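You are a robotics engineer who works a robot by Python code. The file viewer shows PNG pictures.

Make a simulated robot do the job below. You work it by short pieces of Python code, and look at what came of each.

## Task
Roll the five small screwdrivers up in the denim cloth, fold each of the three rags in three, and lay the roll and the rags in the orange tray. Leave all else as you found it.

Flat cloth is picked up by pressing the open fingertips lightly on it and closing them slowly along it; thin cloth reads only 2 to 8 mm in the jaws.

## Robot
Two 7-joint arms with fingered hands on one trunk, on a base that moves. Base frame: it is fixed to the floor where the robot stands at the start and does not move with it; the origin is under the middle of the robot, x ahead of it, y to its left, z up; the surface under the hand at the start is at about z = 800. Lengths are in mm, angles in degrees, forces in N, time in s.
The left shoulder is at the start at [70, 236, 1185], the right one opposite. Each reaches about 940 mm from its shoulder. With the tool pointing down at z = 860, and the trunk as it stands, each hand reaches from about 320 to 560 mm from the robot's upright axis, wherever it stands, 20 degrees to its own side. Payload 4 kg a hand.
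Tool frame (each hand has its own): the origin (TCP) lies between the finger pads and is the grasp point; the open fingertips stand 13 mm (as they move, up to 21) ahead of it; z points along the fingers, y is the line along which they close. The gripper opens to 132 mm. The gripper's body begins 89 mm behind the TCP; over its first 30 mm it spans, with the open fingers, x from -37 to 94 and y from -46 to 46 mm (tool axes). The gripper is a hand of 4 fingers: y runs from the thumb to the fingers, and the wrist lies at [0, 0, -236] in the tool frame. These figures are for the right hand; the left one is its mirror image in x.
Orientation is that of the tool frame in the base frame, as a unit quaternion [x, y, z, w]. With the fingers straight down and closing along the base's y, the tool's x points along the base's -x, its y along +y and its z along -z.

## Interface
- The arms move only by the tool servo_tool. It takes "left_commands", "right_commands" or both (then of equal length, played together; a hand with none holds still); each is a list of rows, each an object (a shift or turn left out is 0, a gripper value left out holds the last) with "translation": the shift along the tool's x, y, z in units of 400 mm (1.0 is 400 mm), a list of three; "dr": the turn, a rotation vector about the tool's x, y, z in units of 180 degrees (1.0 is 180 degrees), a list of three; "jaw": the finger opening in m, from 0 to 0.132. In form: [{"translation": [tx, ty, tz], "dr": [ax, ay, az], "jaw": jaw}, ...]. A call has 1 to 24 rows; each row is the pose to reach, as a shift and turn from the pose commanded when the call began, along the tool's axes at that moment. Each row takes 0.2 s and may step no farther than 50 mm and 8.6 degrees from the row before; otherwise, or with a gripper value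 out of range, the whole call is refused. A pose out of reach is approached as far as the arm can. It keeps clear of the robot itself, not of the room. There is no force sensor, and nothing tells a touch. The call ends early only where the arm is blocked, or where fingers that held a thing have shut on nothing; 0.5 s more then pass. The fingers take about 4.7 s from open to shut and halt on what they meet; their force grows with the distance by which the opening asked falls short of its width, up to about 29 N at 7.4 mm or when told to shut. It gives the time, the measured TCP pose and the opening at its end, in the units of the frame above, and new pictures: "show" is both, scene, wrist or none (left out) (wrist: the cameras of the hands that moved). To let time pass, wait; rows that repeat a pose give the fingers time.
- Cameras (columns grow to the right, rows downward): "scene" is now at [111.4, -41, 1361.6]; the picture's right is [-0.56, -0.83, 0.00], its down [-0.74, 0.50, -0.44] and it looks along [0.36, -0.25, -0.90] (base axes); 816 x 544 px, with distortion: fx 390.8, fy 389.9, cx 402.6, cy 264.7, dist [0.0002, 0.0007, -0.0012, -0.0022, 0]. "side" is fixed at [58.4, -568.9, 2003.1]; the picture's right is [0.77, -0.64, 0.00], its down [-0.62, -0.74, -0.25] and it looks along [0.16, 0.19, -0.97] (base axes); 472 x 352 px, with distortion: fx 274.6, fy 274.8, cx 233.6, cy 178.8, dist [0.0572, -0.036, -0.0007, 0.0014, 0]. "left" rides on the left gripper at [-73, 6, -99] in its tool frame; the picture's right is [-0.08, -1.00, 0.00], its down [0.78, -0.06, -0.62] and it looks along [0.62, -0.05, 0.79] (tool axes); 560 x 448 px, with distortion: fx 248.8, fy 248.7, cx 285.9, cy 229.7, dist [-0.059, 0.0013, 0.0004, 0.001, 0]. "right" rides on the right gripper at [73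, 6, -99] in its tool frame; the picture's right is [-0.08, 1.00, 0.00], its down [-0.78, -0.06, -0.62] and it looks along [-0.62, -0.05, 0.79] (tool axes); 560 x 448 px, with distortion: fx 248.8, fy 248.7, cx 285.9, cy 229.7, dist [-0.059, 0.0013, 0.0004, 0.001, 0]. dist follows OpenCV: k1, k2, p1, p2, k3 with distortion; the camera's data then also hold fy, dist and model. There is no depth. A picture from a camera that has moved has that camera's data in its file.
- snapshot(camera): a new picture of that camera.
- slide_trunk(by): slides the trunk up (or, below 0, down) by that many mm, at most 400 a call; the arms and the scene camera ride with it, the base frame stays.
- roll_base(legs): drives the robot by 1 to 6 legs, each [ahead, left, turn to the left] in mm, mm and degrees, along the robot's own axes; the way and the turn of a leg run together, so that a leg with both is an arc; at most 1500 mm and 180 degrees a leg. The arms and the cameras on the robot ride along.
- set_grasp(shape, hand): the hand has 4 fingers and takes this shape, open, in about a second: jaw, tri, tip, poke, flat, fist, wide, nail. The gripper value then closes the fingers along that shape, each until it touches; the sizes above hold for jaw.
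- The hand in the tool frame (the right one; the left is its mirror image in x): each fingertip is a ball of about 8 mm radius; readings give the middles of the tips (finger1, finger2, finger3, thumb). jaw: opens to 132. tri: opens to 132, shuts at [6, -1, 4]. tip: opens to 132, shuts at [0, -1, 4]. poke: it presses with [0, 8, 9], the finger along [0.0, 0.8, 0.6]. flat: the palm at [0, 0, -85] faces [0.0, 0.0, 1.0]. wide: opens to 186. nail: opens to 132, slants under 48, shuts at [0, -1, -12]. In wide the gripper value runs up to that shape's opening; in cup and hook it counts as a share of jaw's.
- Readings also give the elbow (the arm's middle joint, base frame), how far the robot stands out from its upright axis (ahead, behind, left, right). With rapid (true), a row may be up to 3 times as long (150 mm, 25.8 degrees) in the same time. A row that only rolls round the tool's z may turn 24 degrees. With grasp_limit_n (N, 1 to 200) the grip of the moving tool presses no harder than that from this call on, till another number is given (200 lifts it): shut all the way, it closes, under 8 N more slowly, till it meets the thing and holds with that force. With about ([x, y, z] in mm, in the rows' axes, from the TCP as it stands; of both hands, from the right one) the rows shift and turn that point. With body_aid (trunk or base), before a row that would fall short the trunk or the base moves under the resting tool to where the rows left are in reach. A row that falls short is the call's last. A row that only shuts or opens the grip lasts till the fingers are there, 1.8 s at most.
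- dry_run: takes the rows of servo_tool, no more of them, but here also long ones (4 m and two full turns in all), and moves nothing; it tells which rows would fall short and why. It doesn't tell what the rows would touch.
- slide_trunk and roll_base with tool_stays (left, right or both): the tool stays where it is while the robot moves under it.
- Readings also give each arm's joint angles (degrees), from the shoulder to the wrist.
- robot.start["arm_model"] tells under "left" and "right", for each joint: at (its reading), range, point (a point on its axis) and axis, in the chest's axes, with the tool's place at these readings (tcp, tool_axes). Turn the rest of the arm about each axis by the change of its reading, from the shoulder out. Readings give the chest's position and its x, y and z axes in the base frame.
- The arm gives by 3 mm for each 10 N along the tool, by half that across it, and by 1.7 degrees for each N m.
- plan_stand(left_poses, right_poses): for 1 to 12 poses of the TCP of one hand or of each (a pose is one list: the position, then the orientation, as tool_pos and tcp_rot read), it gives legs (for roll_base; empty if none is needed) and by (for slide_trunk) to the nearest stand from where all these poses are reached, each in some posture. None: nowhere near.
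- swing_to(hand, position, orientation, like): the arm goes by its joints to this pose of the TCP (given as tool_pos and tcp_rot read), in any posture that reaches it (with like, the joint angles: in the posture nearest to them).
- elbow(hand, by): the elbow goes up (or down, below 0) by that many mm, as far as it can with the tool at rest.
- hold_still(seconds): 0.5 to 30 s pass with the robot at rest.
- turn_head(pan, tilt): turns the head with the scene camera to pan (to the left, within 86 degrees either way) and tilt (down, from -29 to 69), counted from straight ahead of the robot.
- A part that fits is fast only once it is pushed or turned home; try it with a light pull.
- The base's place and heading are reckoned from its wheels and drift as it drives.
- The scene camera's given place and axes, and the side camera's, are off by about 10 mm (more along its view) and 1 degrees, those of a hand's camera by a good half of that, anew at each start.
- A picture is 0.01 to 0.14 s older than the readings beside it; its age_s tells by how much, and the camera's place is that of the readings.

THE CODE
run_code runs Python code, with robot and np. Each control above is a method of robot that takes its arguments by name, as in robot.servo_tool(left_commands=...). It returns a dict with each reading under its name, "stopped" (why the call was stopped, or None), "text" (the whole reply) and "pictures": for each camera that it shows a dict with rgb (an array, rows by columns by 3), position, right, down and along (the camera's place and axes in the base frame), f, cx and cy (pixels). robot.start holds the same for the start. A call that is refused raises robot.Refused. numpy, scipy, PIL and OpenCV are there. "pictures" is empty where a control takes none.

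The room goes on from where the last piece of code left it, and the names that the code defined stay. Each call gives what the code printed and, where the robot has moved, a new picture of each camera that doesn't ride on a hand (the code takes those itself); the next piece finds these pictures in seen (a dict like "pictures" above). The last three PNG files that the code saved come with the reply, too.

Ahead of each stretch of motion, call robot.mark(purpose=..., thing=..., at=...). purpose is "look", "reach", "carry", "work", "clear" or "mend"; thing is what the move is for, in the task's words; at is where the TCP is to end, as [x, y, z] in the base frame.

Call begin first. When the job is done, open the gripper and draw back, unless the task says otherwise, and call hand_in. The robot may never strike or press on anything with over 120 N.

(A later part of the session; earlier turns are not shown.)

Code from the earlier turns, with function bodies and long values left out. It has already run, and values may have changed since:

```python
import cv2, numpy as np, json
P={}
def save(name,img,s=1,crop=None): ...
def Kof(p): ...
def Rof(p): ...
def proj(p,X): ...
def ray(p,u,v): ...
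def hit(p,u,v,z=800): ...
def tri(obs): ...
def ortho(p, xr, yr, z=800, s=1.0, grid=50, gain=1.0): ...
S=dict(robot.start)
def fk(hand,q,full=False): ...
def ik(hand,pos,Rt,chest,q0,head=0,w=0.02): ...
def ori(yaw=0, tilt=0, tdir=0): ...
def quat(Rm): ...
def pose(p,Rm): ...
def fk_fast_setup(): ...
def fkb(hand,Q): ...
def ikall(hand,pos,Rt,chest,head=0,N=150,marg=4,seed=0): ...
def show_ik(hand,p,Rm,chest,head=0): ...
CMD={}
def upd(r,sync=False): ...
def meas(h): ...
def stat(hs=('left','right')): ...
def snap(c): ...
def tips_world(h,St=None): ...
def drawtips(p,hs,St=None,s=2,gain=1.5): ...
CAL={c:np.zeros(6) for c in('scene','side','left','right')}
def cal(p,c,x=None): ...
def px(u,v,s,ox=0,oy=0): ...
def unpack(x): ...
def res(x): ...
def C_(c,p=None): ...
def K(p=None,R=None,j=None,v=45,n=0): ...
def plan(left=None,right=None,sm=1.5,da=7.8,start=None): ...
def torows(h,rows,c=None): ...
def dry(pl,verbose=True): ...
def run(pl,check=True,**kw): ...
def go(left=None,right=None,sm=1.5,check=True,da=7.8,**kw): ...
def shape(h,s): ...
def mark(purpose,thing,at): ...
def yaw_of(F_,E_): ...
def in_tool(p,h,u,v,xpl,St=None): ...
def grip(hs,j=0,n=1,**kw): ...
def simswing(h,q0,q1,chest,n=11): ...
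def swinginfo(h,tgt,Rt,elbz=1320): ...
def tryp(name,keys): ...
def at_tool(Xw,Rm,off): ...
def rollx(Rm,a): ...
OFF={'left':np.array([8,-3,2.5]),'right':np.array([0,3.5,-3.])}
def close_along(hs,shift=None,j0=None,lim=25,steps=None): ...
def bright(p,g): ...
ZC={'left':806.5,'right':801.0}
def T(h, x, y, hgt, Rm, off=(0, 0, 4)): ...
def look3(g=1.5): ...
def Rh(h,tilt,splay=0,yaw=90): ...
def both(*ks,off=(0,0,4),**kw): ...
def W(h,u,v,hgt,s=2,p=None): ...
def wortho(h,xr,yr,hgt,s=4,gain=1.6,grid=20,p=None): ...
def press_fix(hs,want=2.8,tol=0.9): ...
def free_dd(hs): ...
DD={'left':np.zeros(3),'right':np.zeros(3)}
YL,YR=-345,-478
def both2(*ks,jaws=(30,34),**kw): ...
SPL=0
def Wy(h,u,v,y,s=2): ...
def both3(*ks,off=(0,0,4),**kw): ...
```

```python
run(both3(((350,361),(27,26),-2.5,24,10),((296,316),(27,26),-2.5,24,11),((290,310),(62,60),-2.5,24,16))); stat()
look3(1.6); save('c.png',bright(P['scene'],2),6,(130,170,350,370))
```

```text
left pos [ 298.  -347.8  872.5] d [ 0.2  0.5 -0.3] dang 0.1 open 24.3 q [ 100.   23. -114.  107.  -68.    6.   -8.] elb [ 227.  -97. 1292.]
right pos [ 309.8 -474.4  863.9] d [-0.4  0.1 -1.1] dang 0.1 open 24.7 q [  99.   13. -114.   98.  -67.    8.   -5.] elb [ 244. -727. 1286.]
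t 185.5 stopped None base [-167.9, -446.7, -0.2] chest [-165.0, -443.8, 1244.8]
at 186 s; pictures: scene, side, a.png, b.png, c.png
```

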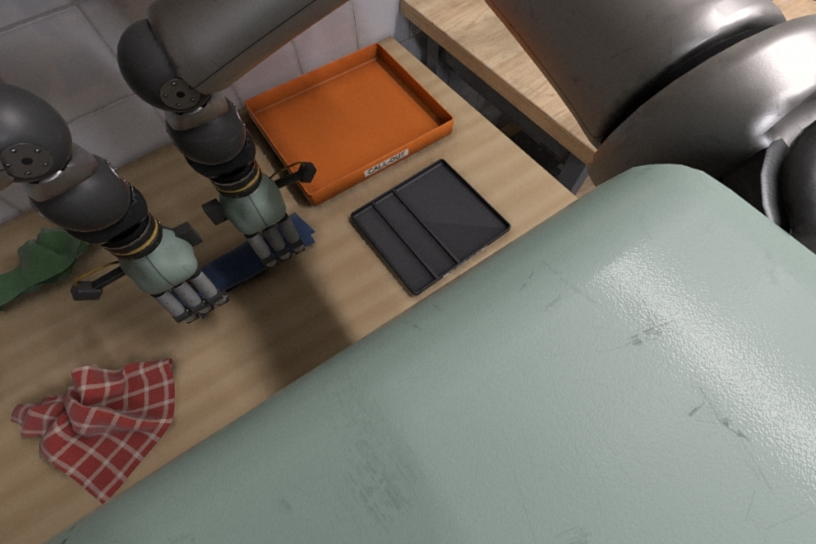

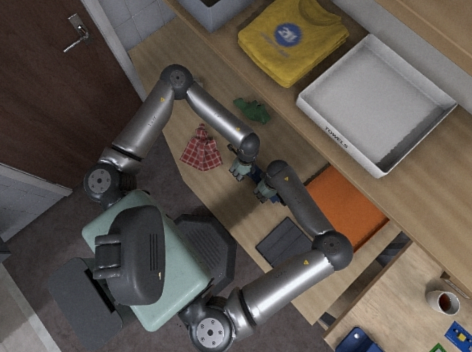

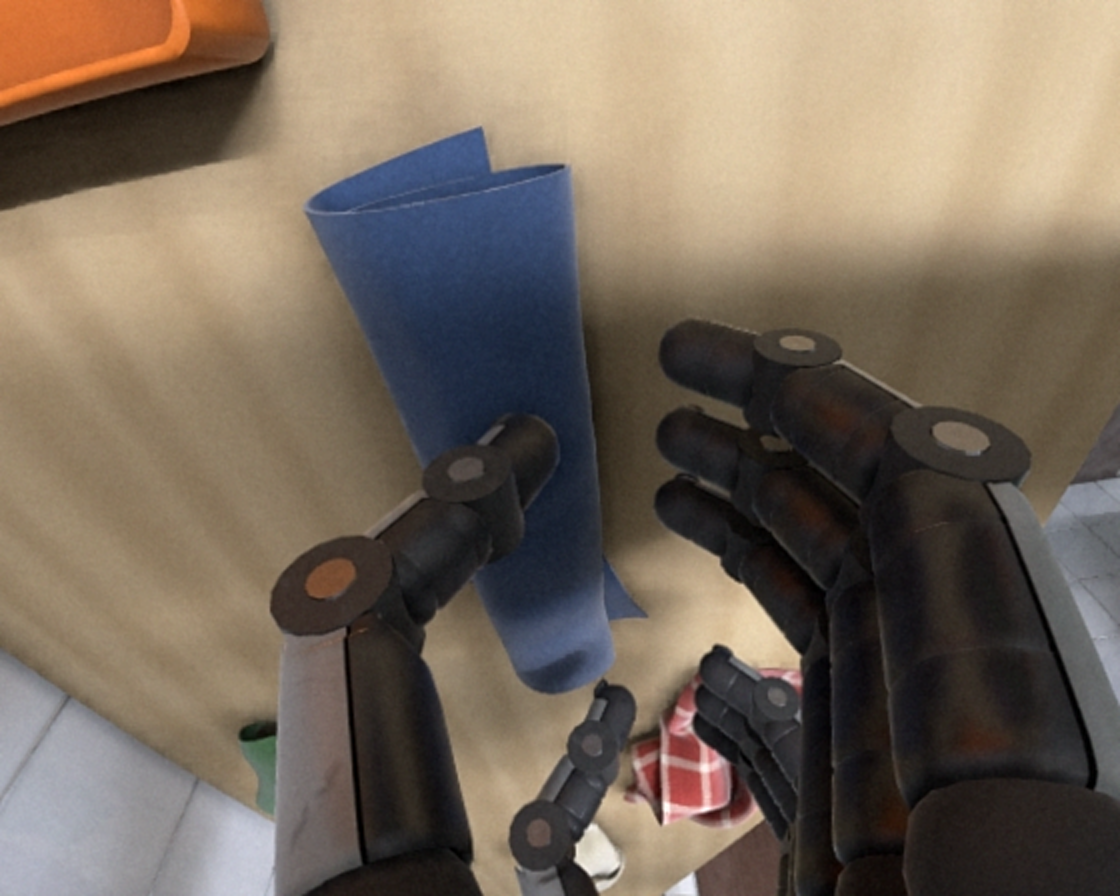

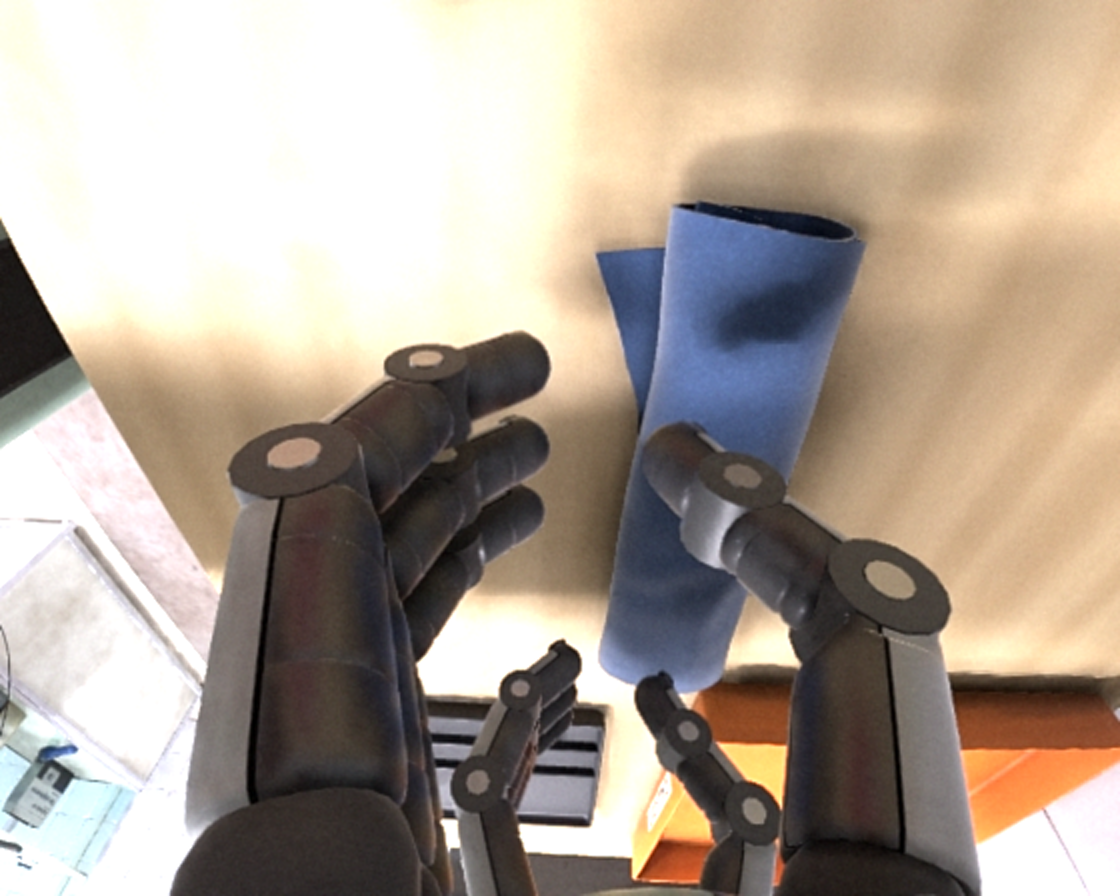

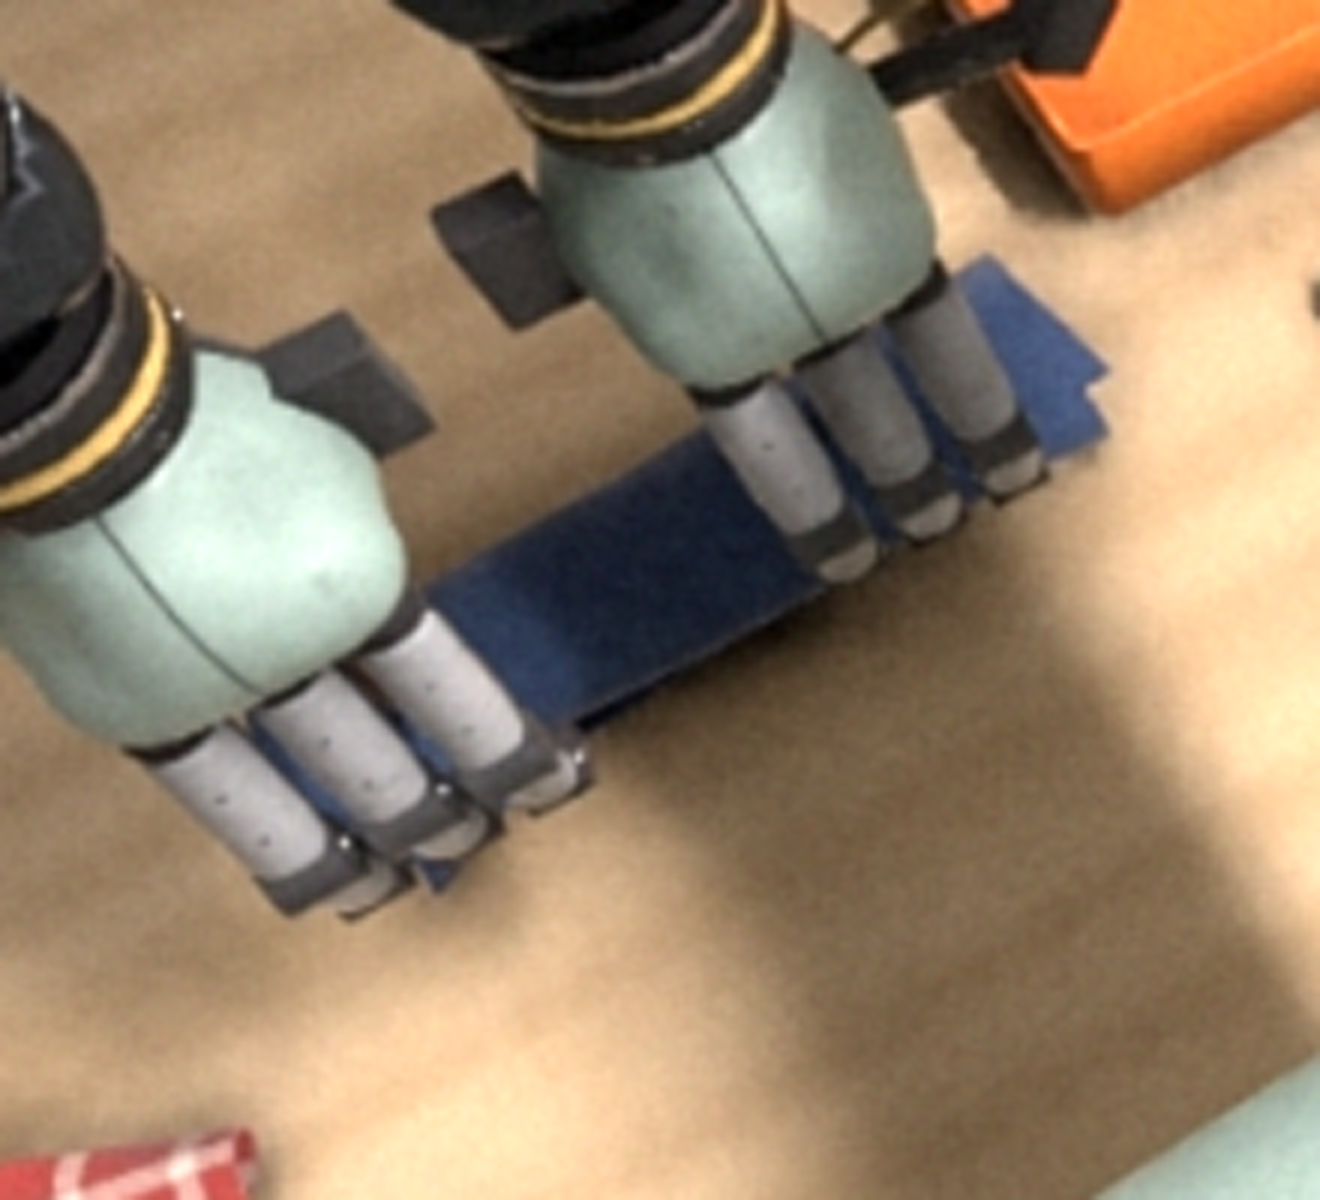

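```python
stat(['left','right'])
for c in ['scene','side']:
    snap(c)
save('a.png', P['scene']['rgb'], 2)
save('b.png', P['side']['rgb'], 3)
print(S.keys())
```

```text
left pos [ 298.  -347.8  872.5] d [ 0.2  0.5 -0.3] dang 0.1 open 24.3 q [ 100.   23. -114.  107.  -68.    6.   -8.] elb [ 227.  -97. 1292.]
right pos [ 309.8 -474.4  863.9] d [-0.4  0.1 -1.1] dang 0.1 open 24.7 q [  99.   13. -114.   98.  -67.    8.   -5.] elb [ 244. -727. 1286.]
t 185.5 stopped None base [-167.9, -446.7, -0.2] chest [-165.0, -443.8, 1244.8]
dict_keys(['stopped', 'text', 'time_s', 'left_tool_pos', 'left_tcp_rot', 'left_opening', 'left_shape', 'left_fingertips', 'left_joint angles', 'left_elbow', 'right_tool_pos', 'right_tcp_rot', 'right_opening', 'right_shape', 'right_fingertips', 'right_joint angles', 'right_elbow', 'trunk travel left (down, up)', 'robot x, y, heading', 'stands out', 'chest position', 'chest axes', 'head pan, tilt', 'pictures', 'arm_model', "left joints allow a turn about the tool's z of", "right joints allow a turn about the tool's z of", 'stopped in row 7 (right hand)', 'stopped in row 11 (left hand)'])
at 186 s; pictures: a.png, b.png
```

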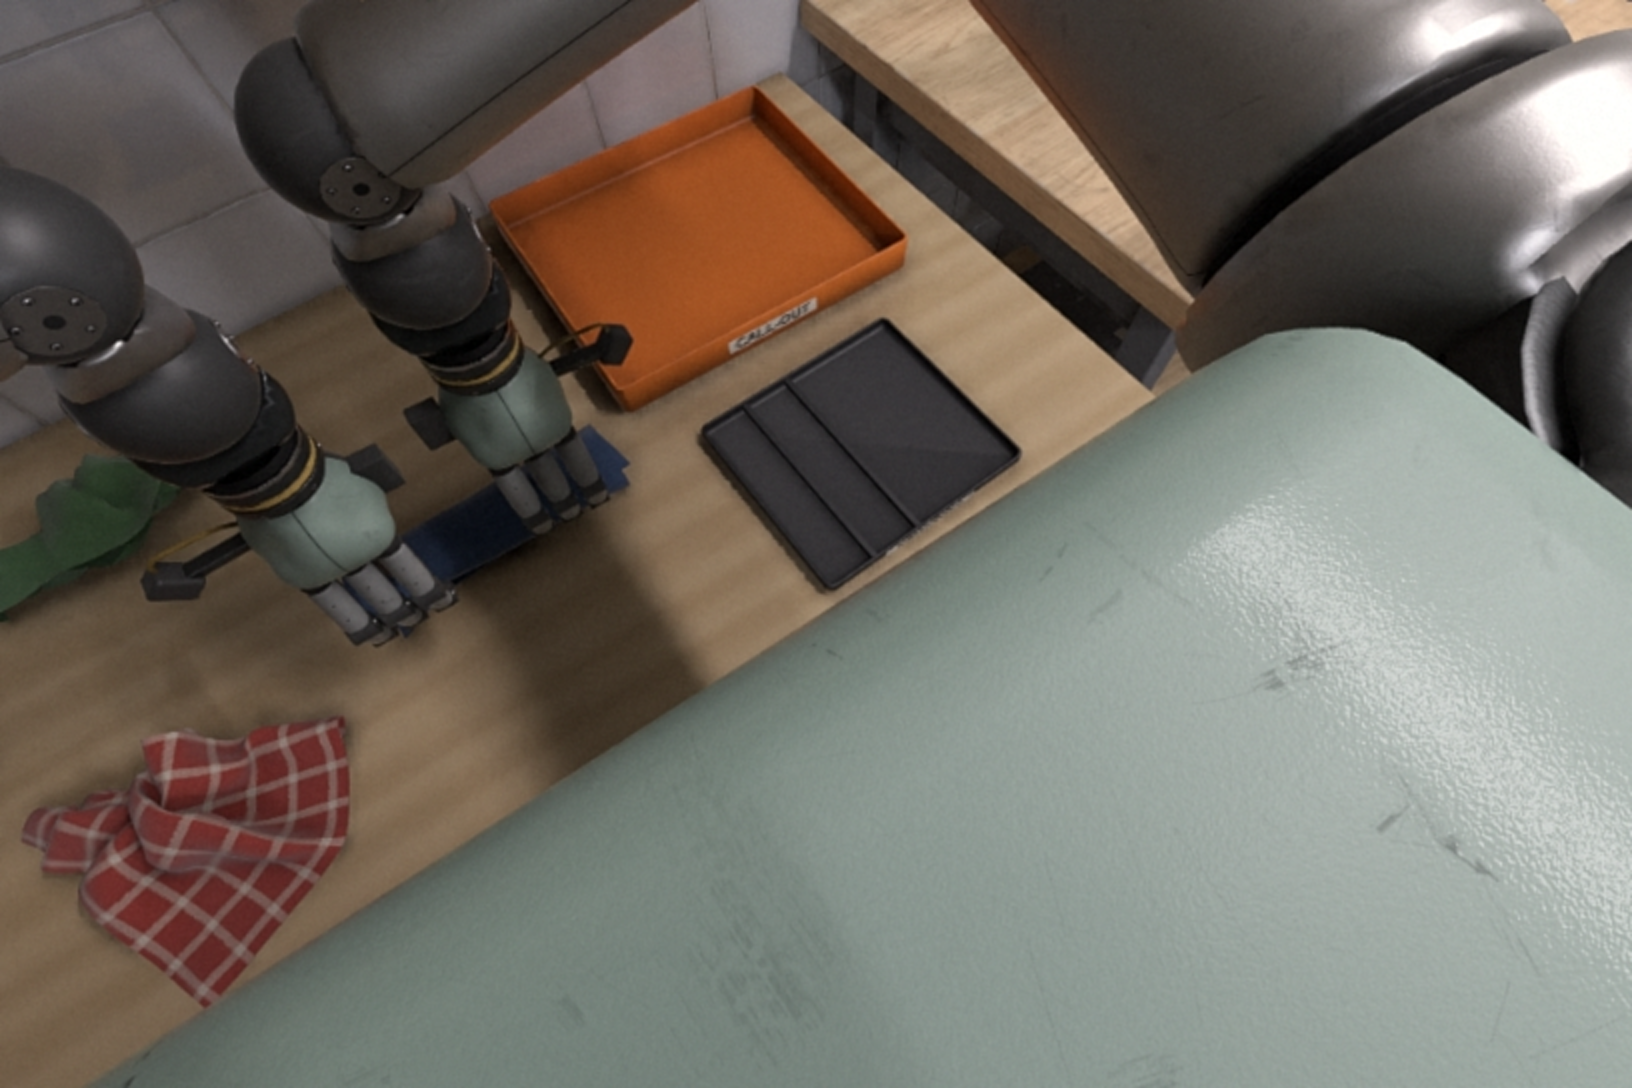

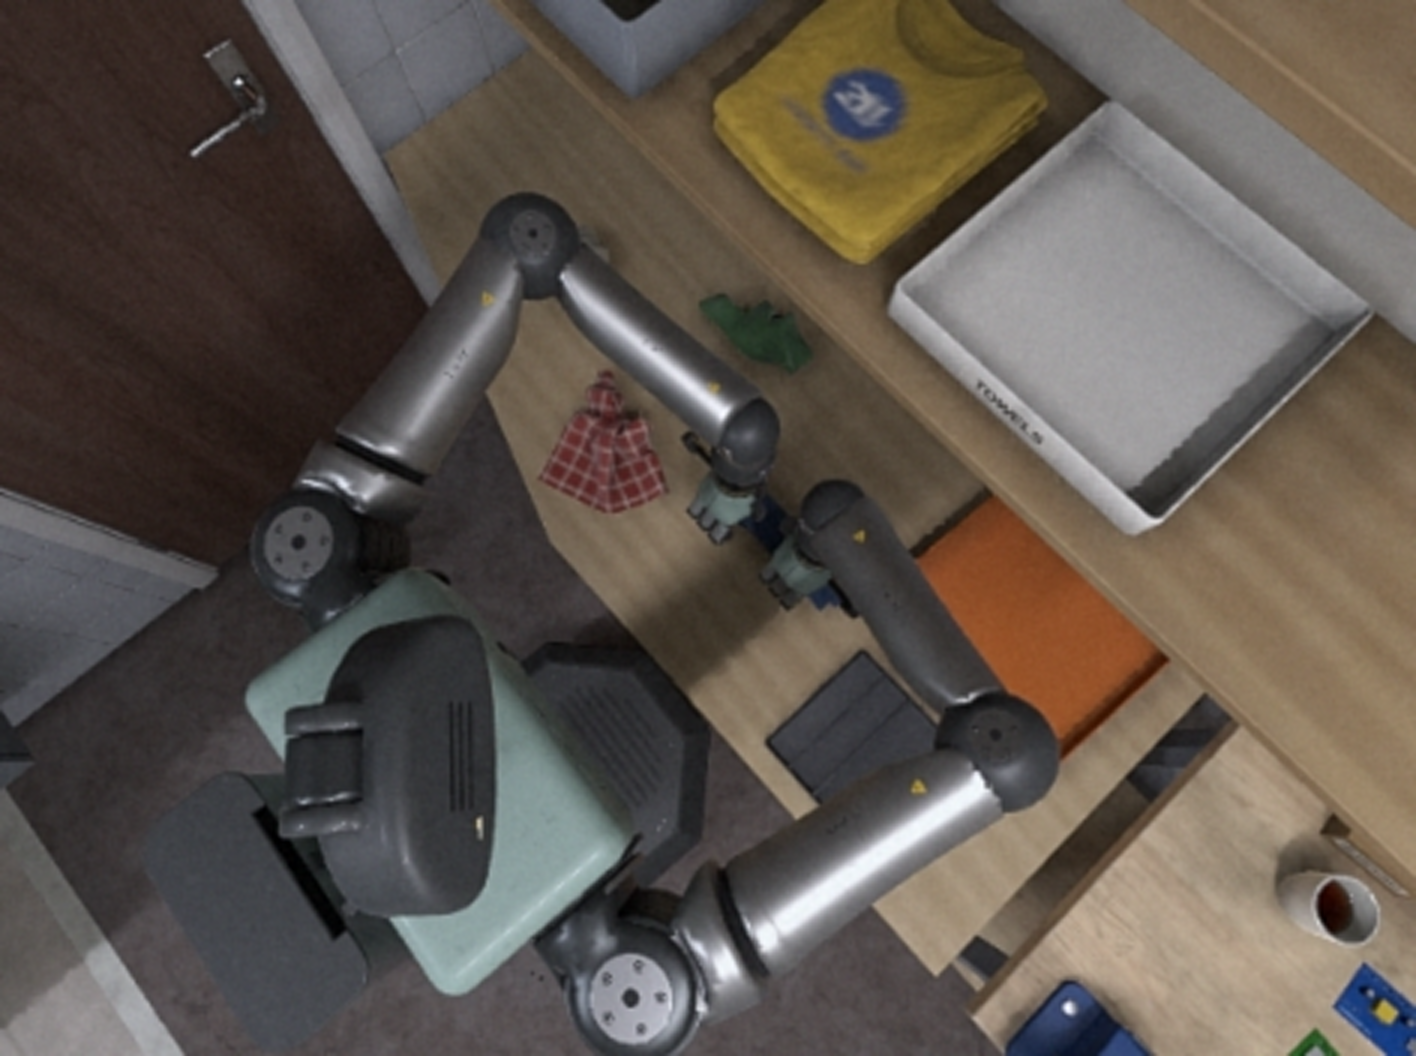

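```python
print(S['stands out'], S['trunk travel left (down, up)'])
save('a.png', ortho(C_('scene'),(80,380),(-290,20),z=808,s=3.5,gain=1.4))
snap('left'); save('b.png', bright(P['left'],1.5) if False else P['left']['rgb'],2)
```

```text
[550.0, 290.0, 420.0, 360.0] [-725.0, 215.0]
at 186 s; pictures: a.png, b.png
```

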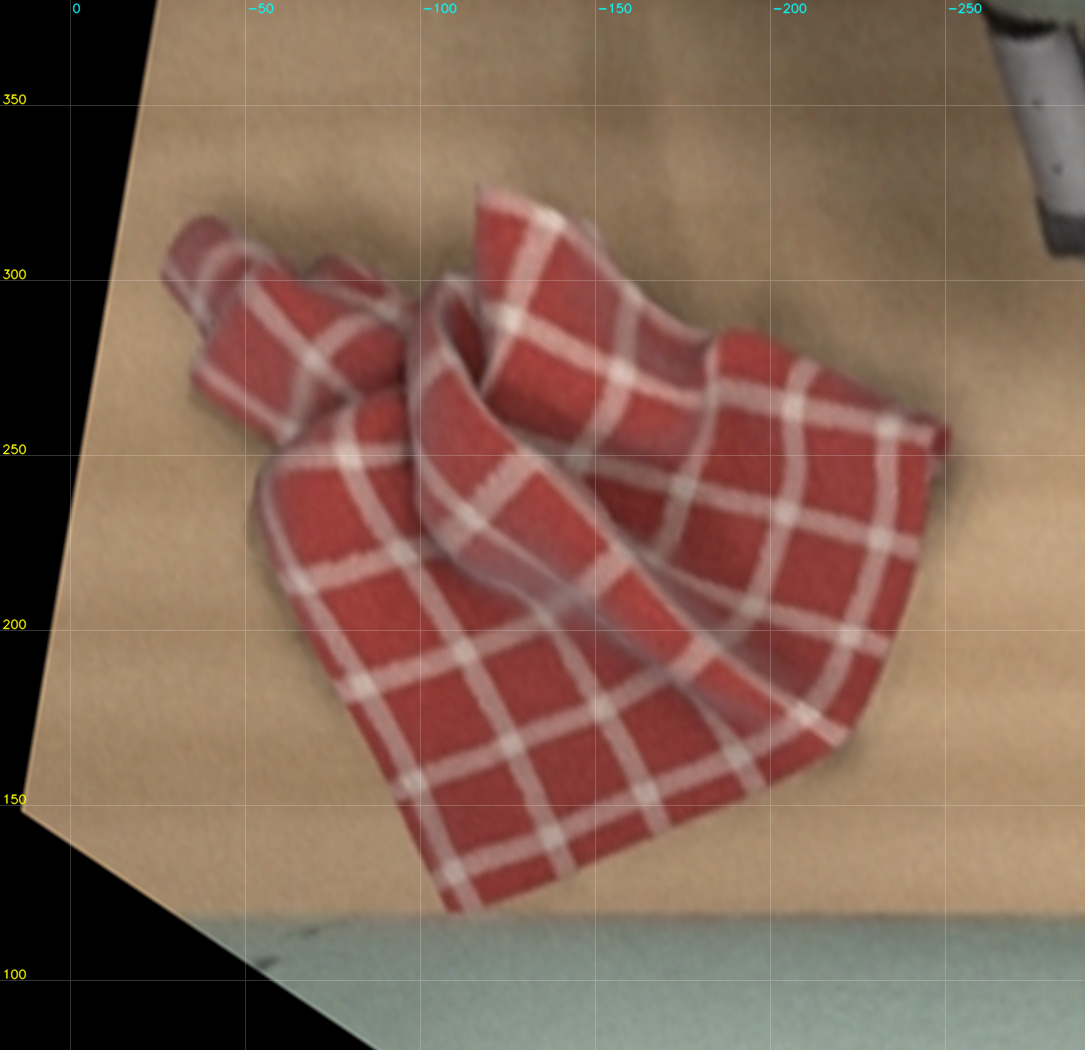

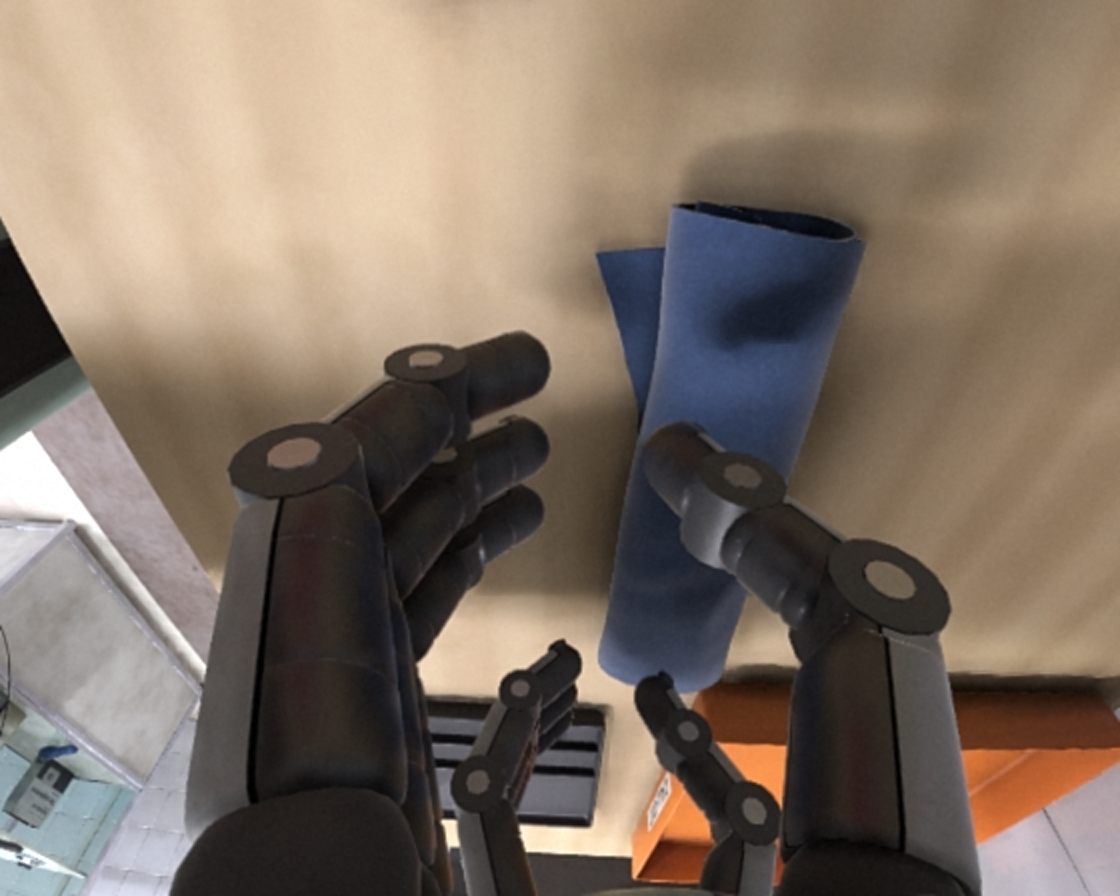

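```python
mark('look','rags',CMD['left'][0])
r=robot.turn_head(pan=25,tilt=60); upd(r); P['scene']=r['pictures']['scene']
save('a.png',P['scene']['rgb'],2)
save('b.png', ortho(C_('scene'),(80,700),(-330,330),z=808,s=1.8,gain=1.3))
for ch in ([-200,-160,1245],[-220,-160,1245],[-200,-160,1185]):
    print(ch)
    show_ik('left',[158,-112,815],ori(112,0),ch)
    show_ik('right',[250,-215,815],ori(165,0),ch)
    show_ik('left',[420,-60,1030],ori(90,40),ch)
    show_ik('right',[420,-250,1030],ori(90,40),ch)
    show_ik('left',[185,-60,815],ori(90,0),ch)
    show_ik('right',[185,-250,815],ori(90,0),ch)
```

```text
[-200, -160, 1245]
left [158, -112, 815] 29 margin 18 [ 103.    8. -129.  120.  -51.   -5.   37.] elb [ 209.  101. 1306.] elb z 1182..1370
right [250, -215, 815] 22 margin 20 [  93.   16. -116.  103.  -64.   -2.  -79.] elb [ 208. -465. 1253.] elb z 1182..1352
left [420, -60, 1030] 51 margin 23 [ 120.   23. -120.  113.  -61.  -22.   -3.] elb [ 161.  188. 1396.] elb z 953..1476
right [420, -250, 1030] 50 margin 22 [ 119.   22. -120.  112.  -62.  -22.   -2.] elb [ 163. -498. 1395.] elb z 954..1478
left [185, -60, 815] 28 margin 23 [  97.   22. -122.  119.  -61.   -8.    3.] elb [ 197.  184. 1269.] elb z 1182..1354
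right [185, -250, 815] 29 margin 23 [  96.   21. -121.  119.  -61.   -8.    3.] elb [ 199. -496. 1266.] elb z 1182..1357
[-220, -160, 1245]
left [158, -112, 815] 32 margin 23 [ 100.   11. -124.  116.  -57.   -5.   33.] elb [ 190.  120. 1286.] elb z 1182..1366
right [250, -215, 815] 22 margin 20 [  93.   16. -117.   99.  -64.   -1.  -82.] elb [ 188. -461. 1253.] elb z 1182..1347
left [420, -60, 1030] 68 margin 25 [ 119.   22. -121.  109.  -59.  -20.   -6.] elb [ 143.  184. 1393.] elb z 960..1468
right [420, -250, 1030] 69 margin 25 [ 119.   21. -121.  108.  -59.  -20.   -6.] elb [ 146. -495. 1393.] elb z 961..1470
left [185, -60, 815] 30 margin 23 [  99.   21. -124.  116.  -58.   -5.    1.] elb [ 178.  179. 1279.] elb z 1182..1353
right [185, -250, 815] 30 margin 24 [  98.   20. -123.  115.  -59.   -5.    1.] elb [ 180. -490. 1277.] elb z 1182..1355
[-200, -160, 1185]
left [158, -112, 815] 31 margin 20 [ 105.   14. -118.  124.  -62.   -1.   39.] elb [ 202.  133. 1263.] elb z 1181..1378
right [250, -215, 815] 22 margin 18 [ 112.   11. -129.  110.  -51.   10.  -70.] elb [ 194. -437. 1298.] elb z 1180..1349
left [420, -60, 1030] 28 margin 24 [ 130.   21. -123.  113.  -59.  -12.   -2.] elb [ 130.  181. 1388.] elb z 1296..1452
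right [420, -250, 1030] 28 margin 24 [ 130.   21. -122.  113.  -60.  -12.   -1.] elb [ 133. -492. 1387.] elb z 1297..1454
left [185, -60, 815] 27 margin 20 [ 105.   24. -119.  124.  -64.   -1.    7.] elb [ 188.  193. 1255.] elb z 1182..1357
right [185, -250, 815] 28 margin 20 [ 105.   22. -119.  124.  -63.   -1.    8.] elb [ 190. -501. 1258.] elb z 1181..1360
at 188 s; pictures: scene, side, a.png, b.png
```

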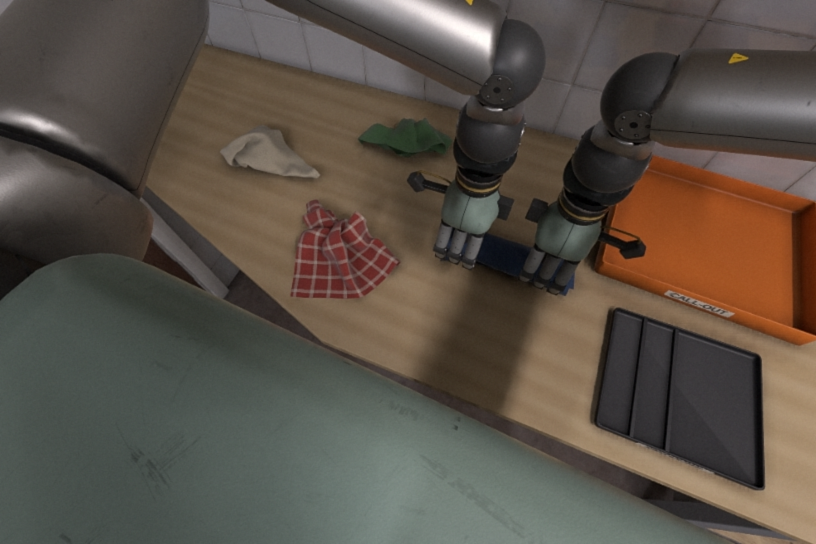

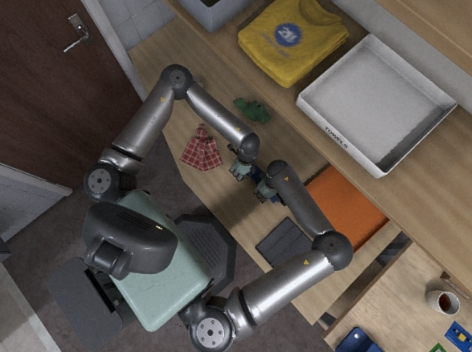

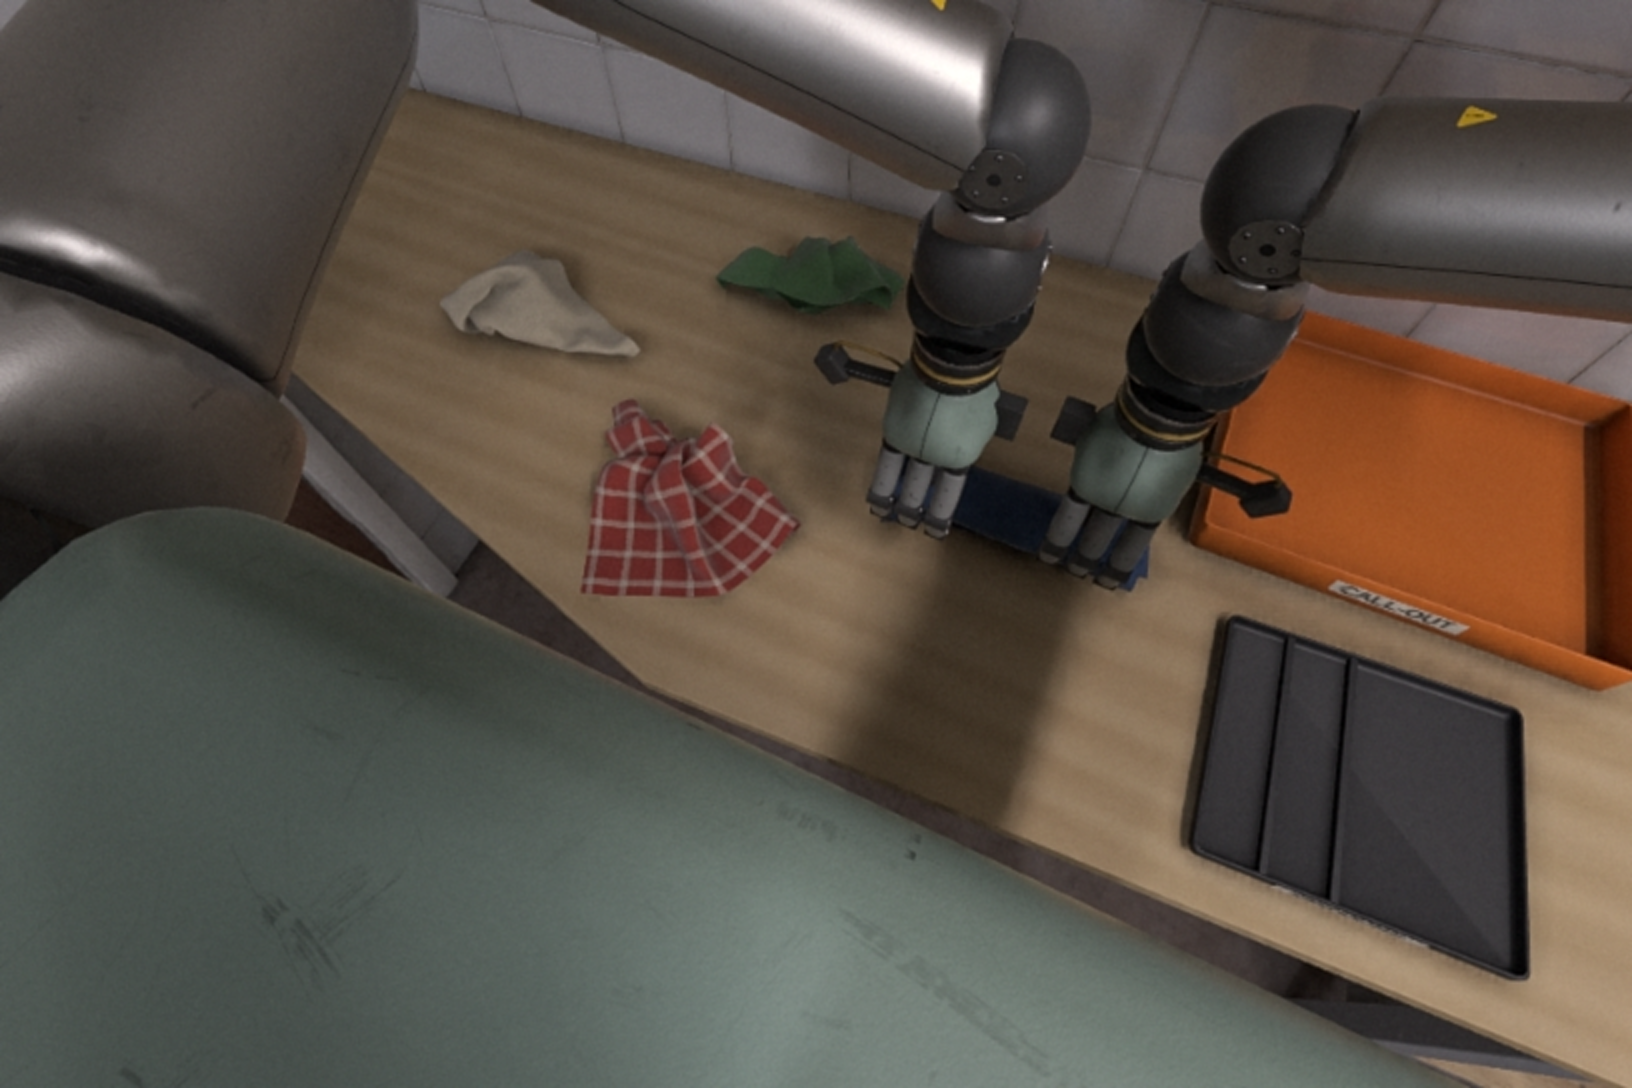

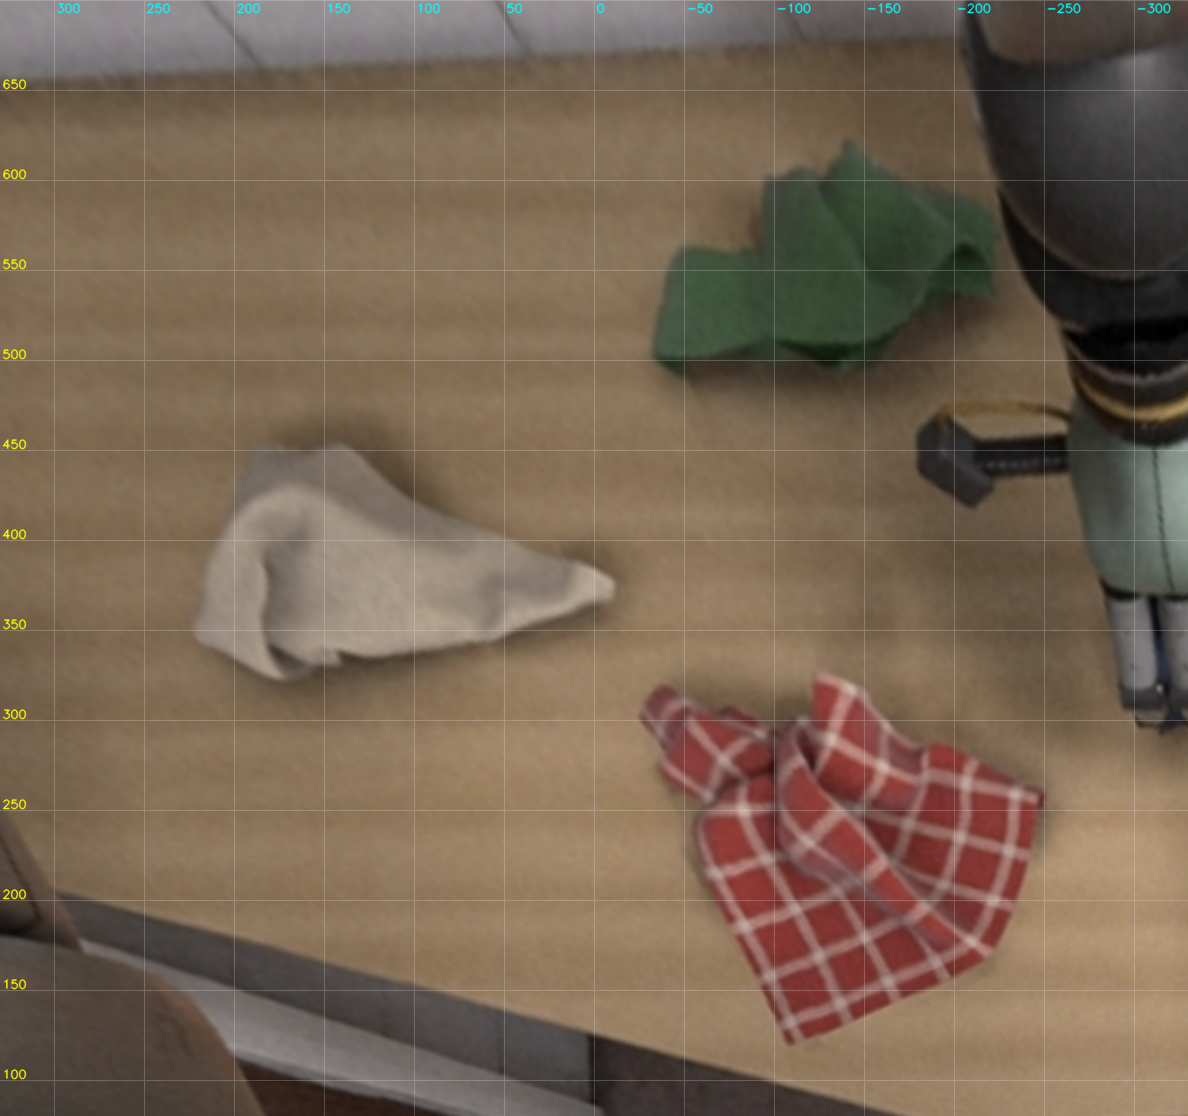

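```python
save('a.png', ortho(C_('scene'),(0,720),(-1000,550),z=804,s=1.0,gain=1.3))
save('b.png', ortho(C_('side'),(0,720),(-1000,550),z=804,s=1.0,gain=1.3))
print(CAL)
print(OFF,ZC,DD)
```

```text
{'scene': array([ 1.89582757,  5.14730953,  7.03545099,  0.43196074,  1.04300216,
       -0.35803815]), 'side': array([-0.94644355, -1.26111456, -6.16506109,  0.18468965, -0.1449254 ,
        0.12897847]), 'left': array([-4.27056073, -2.88153125, -2.22310693,  0.06702981,  0.44347481,
       -0.61051749]), 'right': array([-6.64600688, -2.9763944 ,  0.13912602,  0.52426219,  0.40315466,
       -0.1725681 ])}
{'left': array([ 8. , -3. ,  2.5]), 'right': array([ 0. ,  3.5, -3. ])} {'left': 806.5, 'right': 801.0} {'left': array([ 0.32552245,  0.3       , -0.29619289]), 'right': array([0., 0., 0.])}
at 188 s; pictures: a.png, b.png
```

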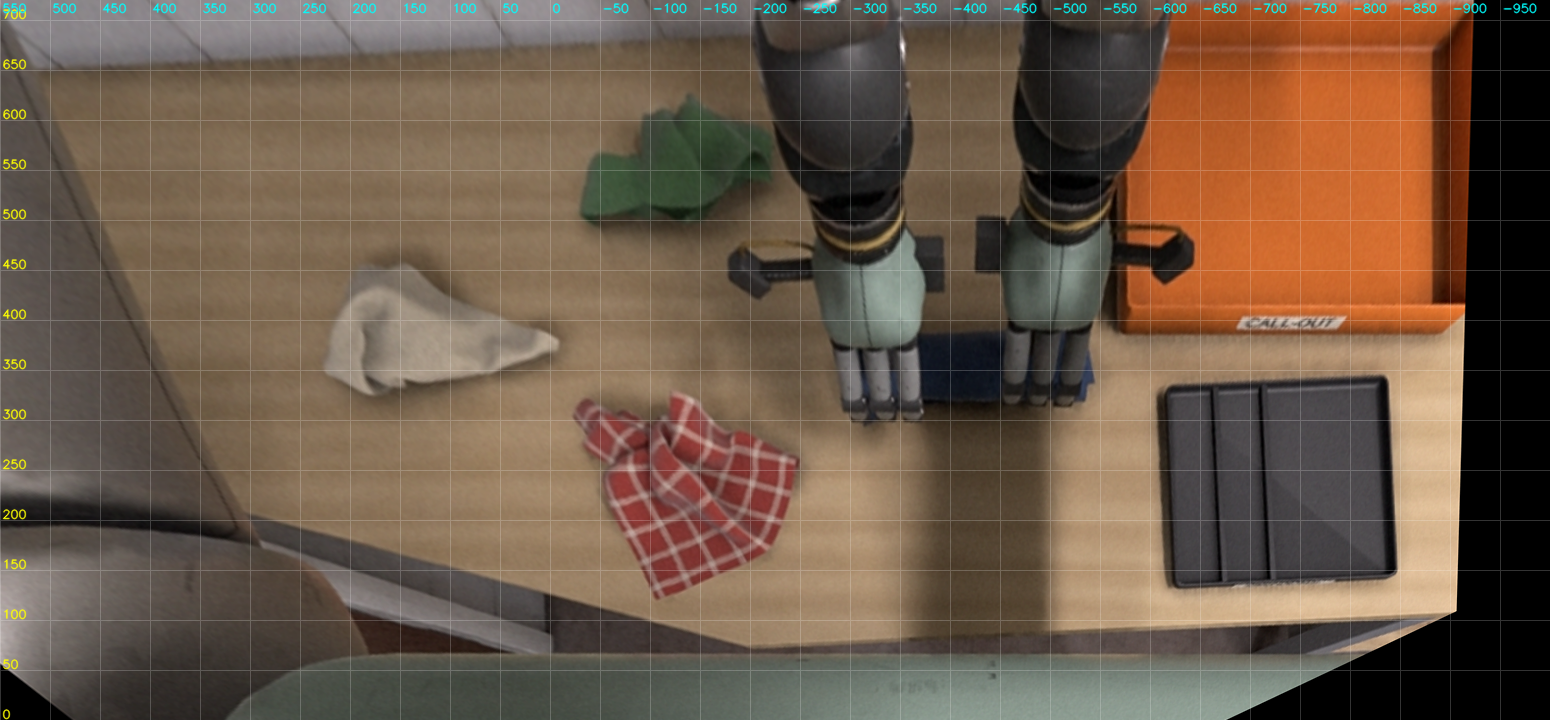

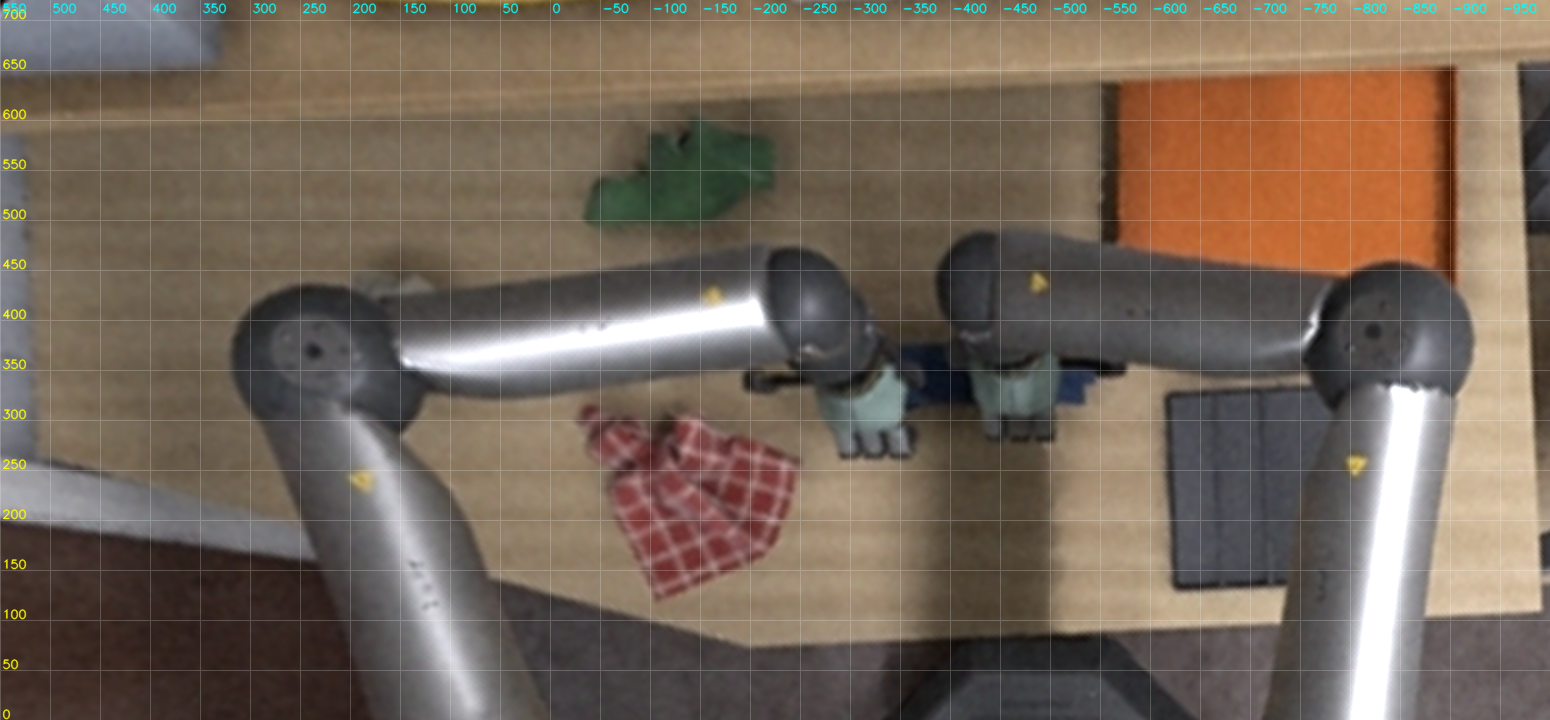

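```python
db=np.array([-200+167.9,-160+446.7,0])
def tst(L,Rr,db=np.zeros(3)):
    pl=plan(left=[K(np.array(p)-db,R_,j) for p,R_,j in L],right=[K(np.array(p)-db,R_,j) for p,R_,j in Rr])
    return dry(pl),pl
for yl,yr,spl in((112,165,0),(112,165,3),(115,155,0),(115,155,3)):
    RL=Rh('left',-2.5,spl,yl); RR=Rh('right',-2.5,spl,yr)
    ok,pl=tst([(T('left',152,-112,120,RL),RL,34),(T('left',152,-112,3,RL),RL,34)],[(T('right',246,-219,120,RR),RR,34),(T('right',246,-219,3,RR),RR,34)],db)
    print(yl,yr,spl,ok,len(pl['left']), RL[:,2].round(2), RR[:,2].round(2))
```

```text
112 165 0 True 14 [-0.04 -0.02 -1.  ] [-0.01 -0.04 -1.  ]
112 165 3 True 14 [-0.02 -0.06 -1.  ] [-0.06 -0.03 -1.  ]
115 155 0 True 13 [-0.04 -0.02 -1.  ] [-0.02 -0.04 -1.  ]
115 155 3 True 13 [-0.02 -0.07 -1.  ] [-0.07 -0.02 -1.  ]
at 188 s; pictures: scene, side
```

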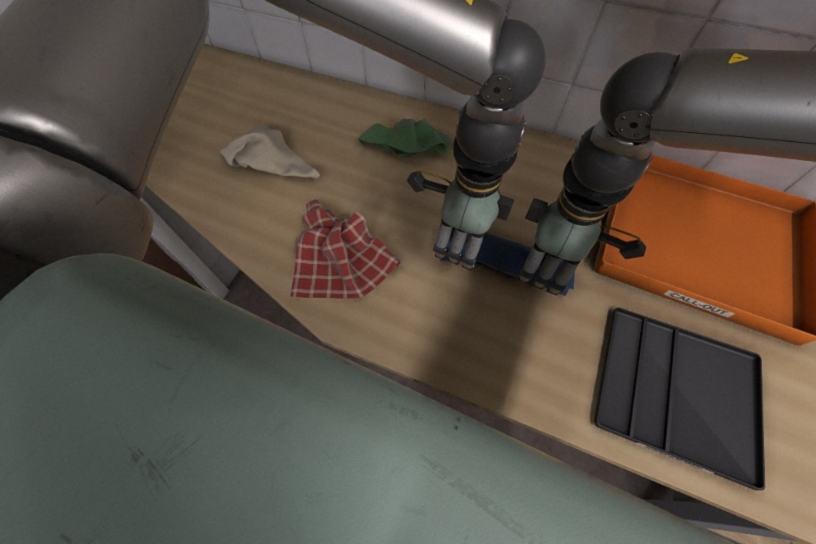

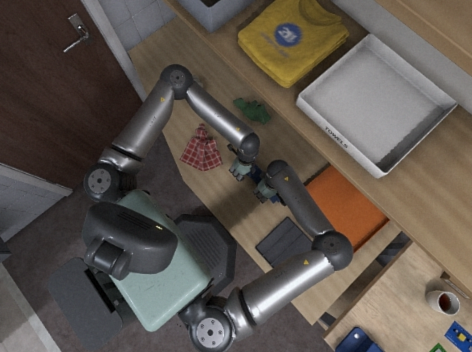

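```python
RL=Rh('left',-2.5,0,112); RR=Rh('right',-2.5,0,165)
pL=T('left',150,-110,85,RL); pR=T('right',246,-222,85,RR)
mark('reach','red rag',pL)
go(left=[K(pL-db,RL,34)],right=[K(pR-db,RR,34)])
r=robot.roll_base(legs=[[-33,287,0]]); upd(r,True); print(r['stopped']); stat()
look3(1.3)
save('c.png', ortho(C_('scene'),(80,480),(-380,80),z=806,s=2.2,gain=1.3))
```

```text
None
left pos [ 157.4 -110.7  895.6] d [0. 0. 0.] dang 0.0 open 34.2 q [ 102.   18. -110.  125.  -69.    2.   37.] elb [ 201.  160. 1306.]
right pos [ 246.6 -216.4  889. ] d [0. 0. 0.] dang 0.0 open 34.2 q [ 110.   14. -122.  111.  -61.    9.  -71.] elb [ 199. -445. 1346.]
t 192.5 stopped None base [-197.8, -153.4, 0.3] chest [-197.2, -156.9, 1245.3]
at 192 s; pictures: scene, side, a.png, b.png, c.png
```

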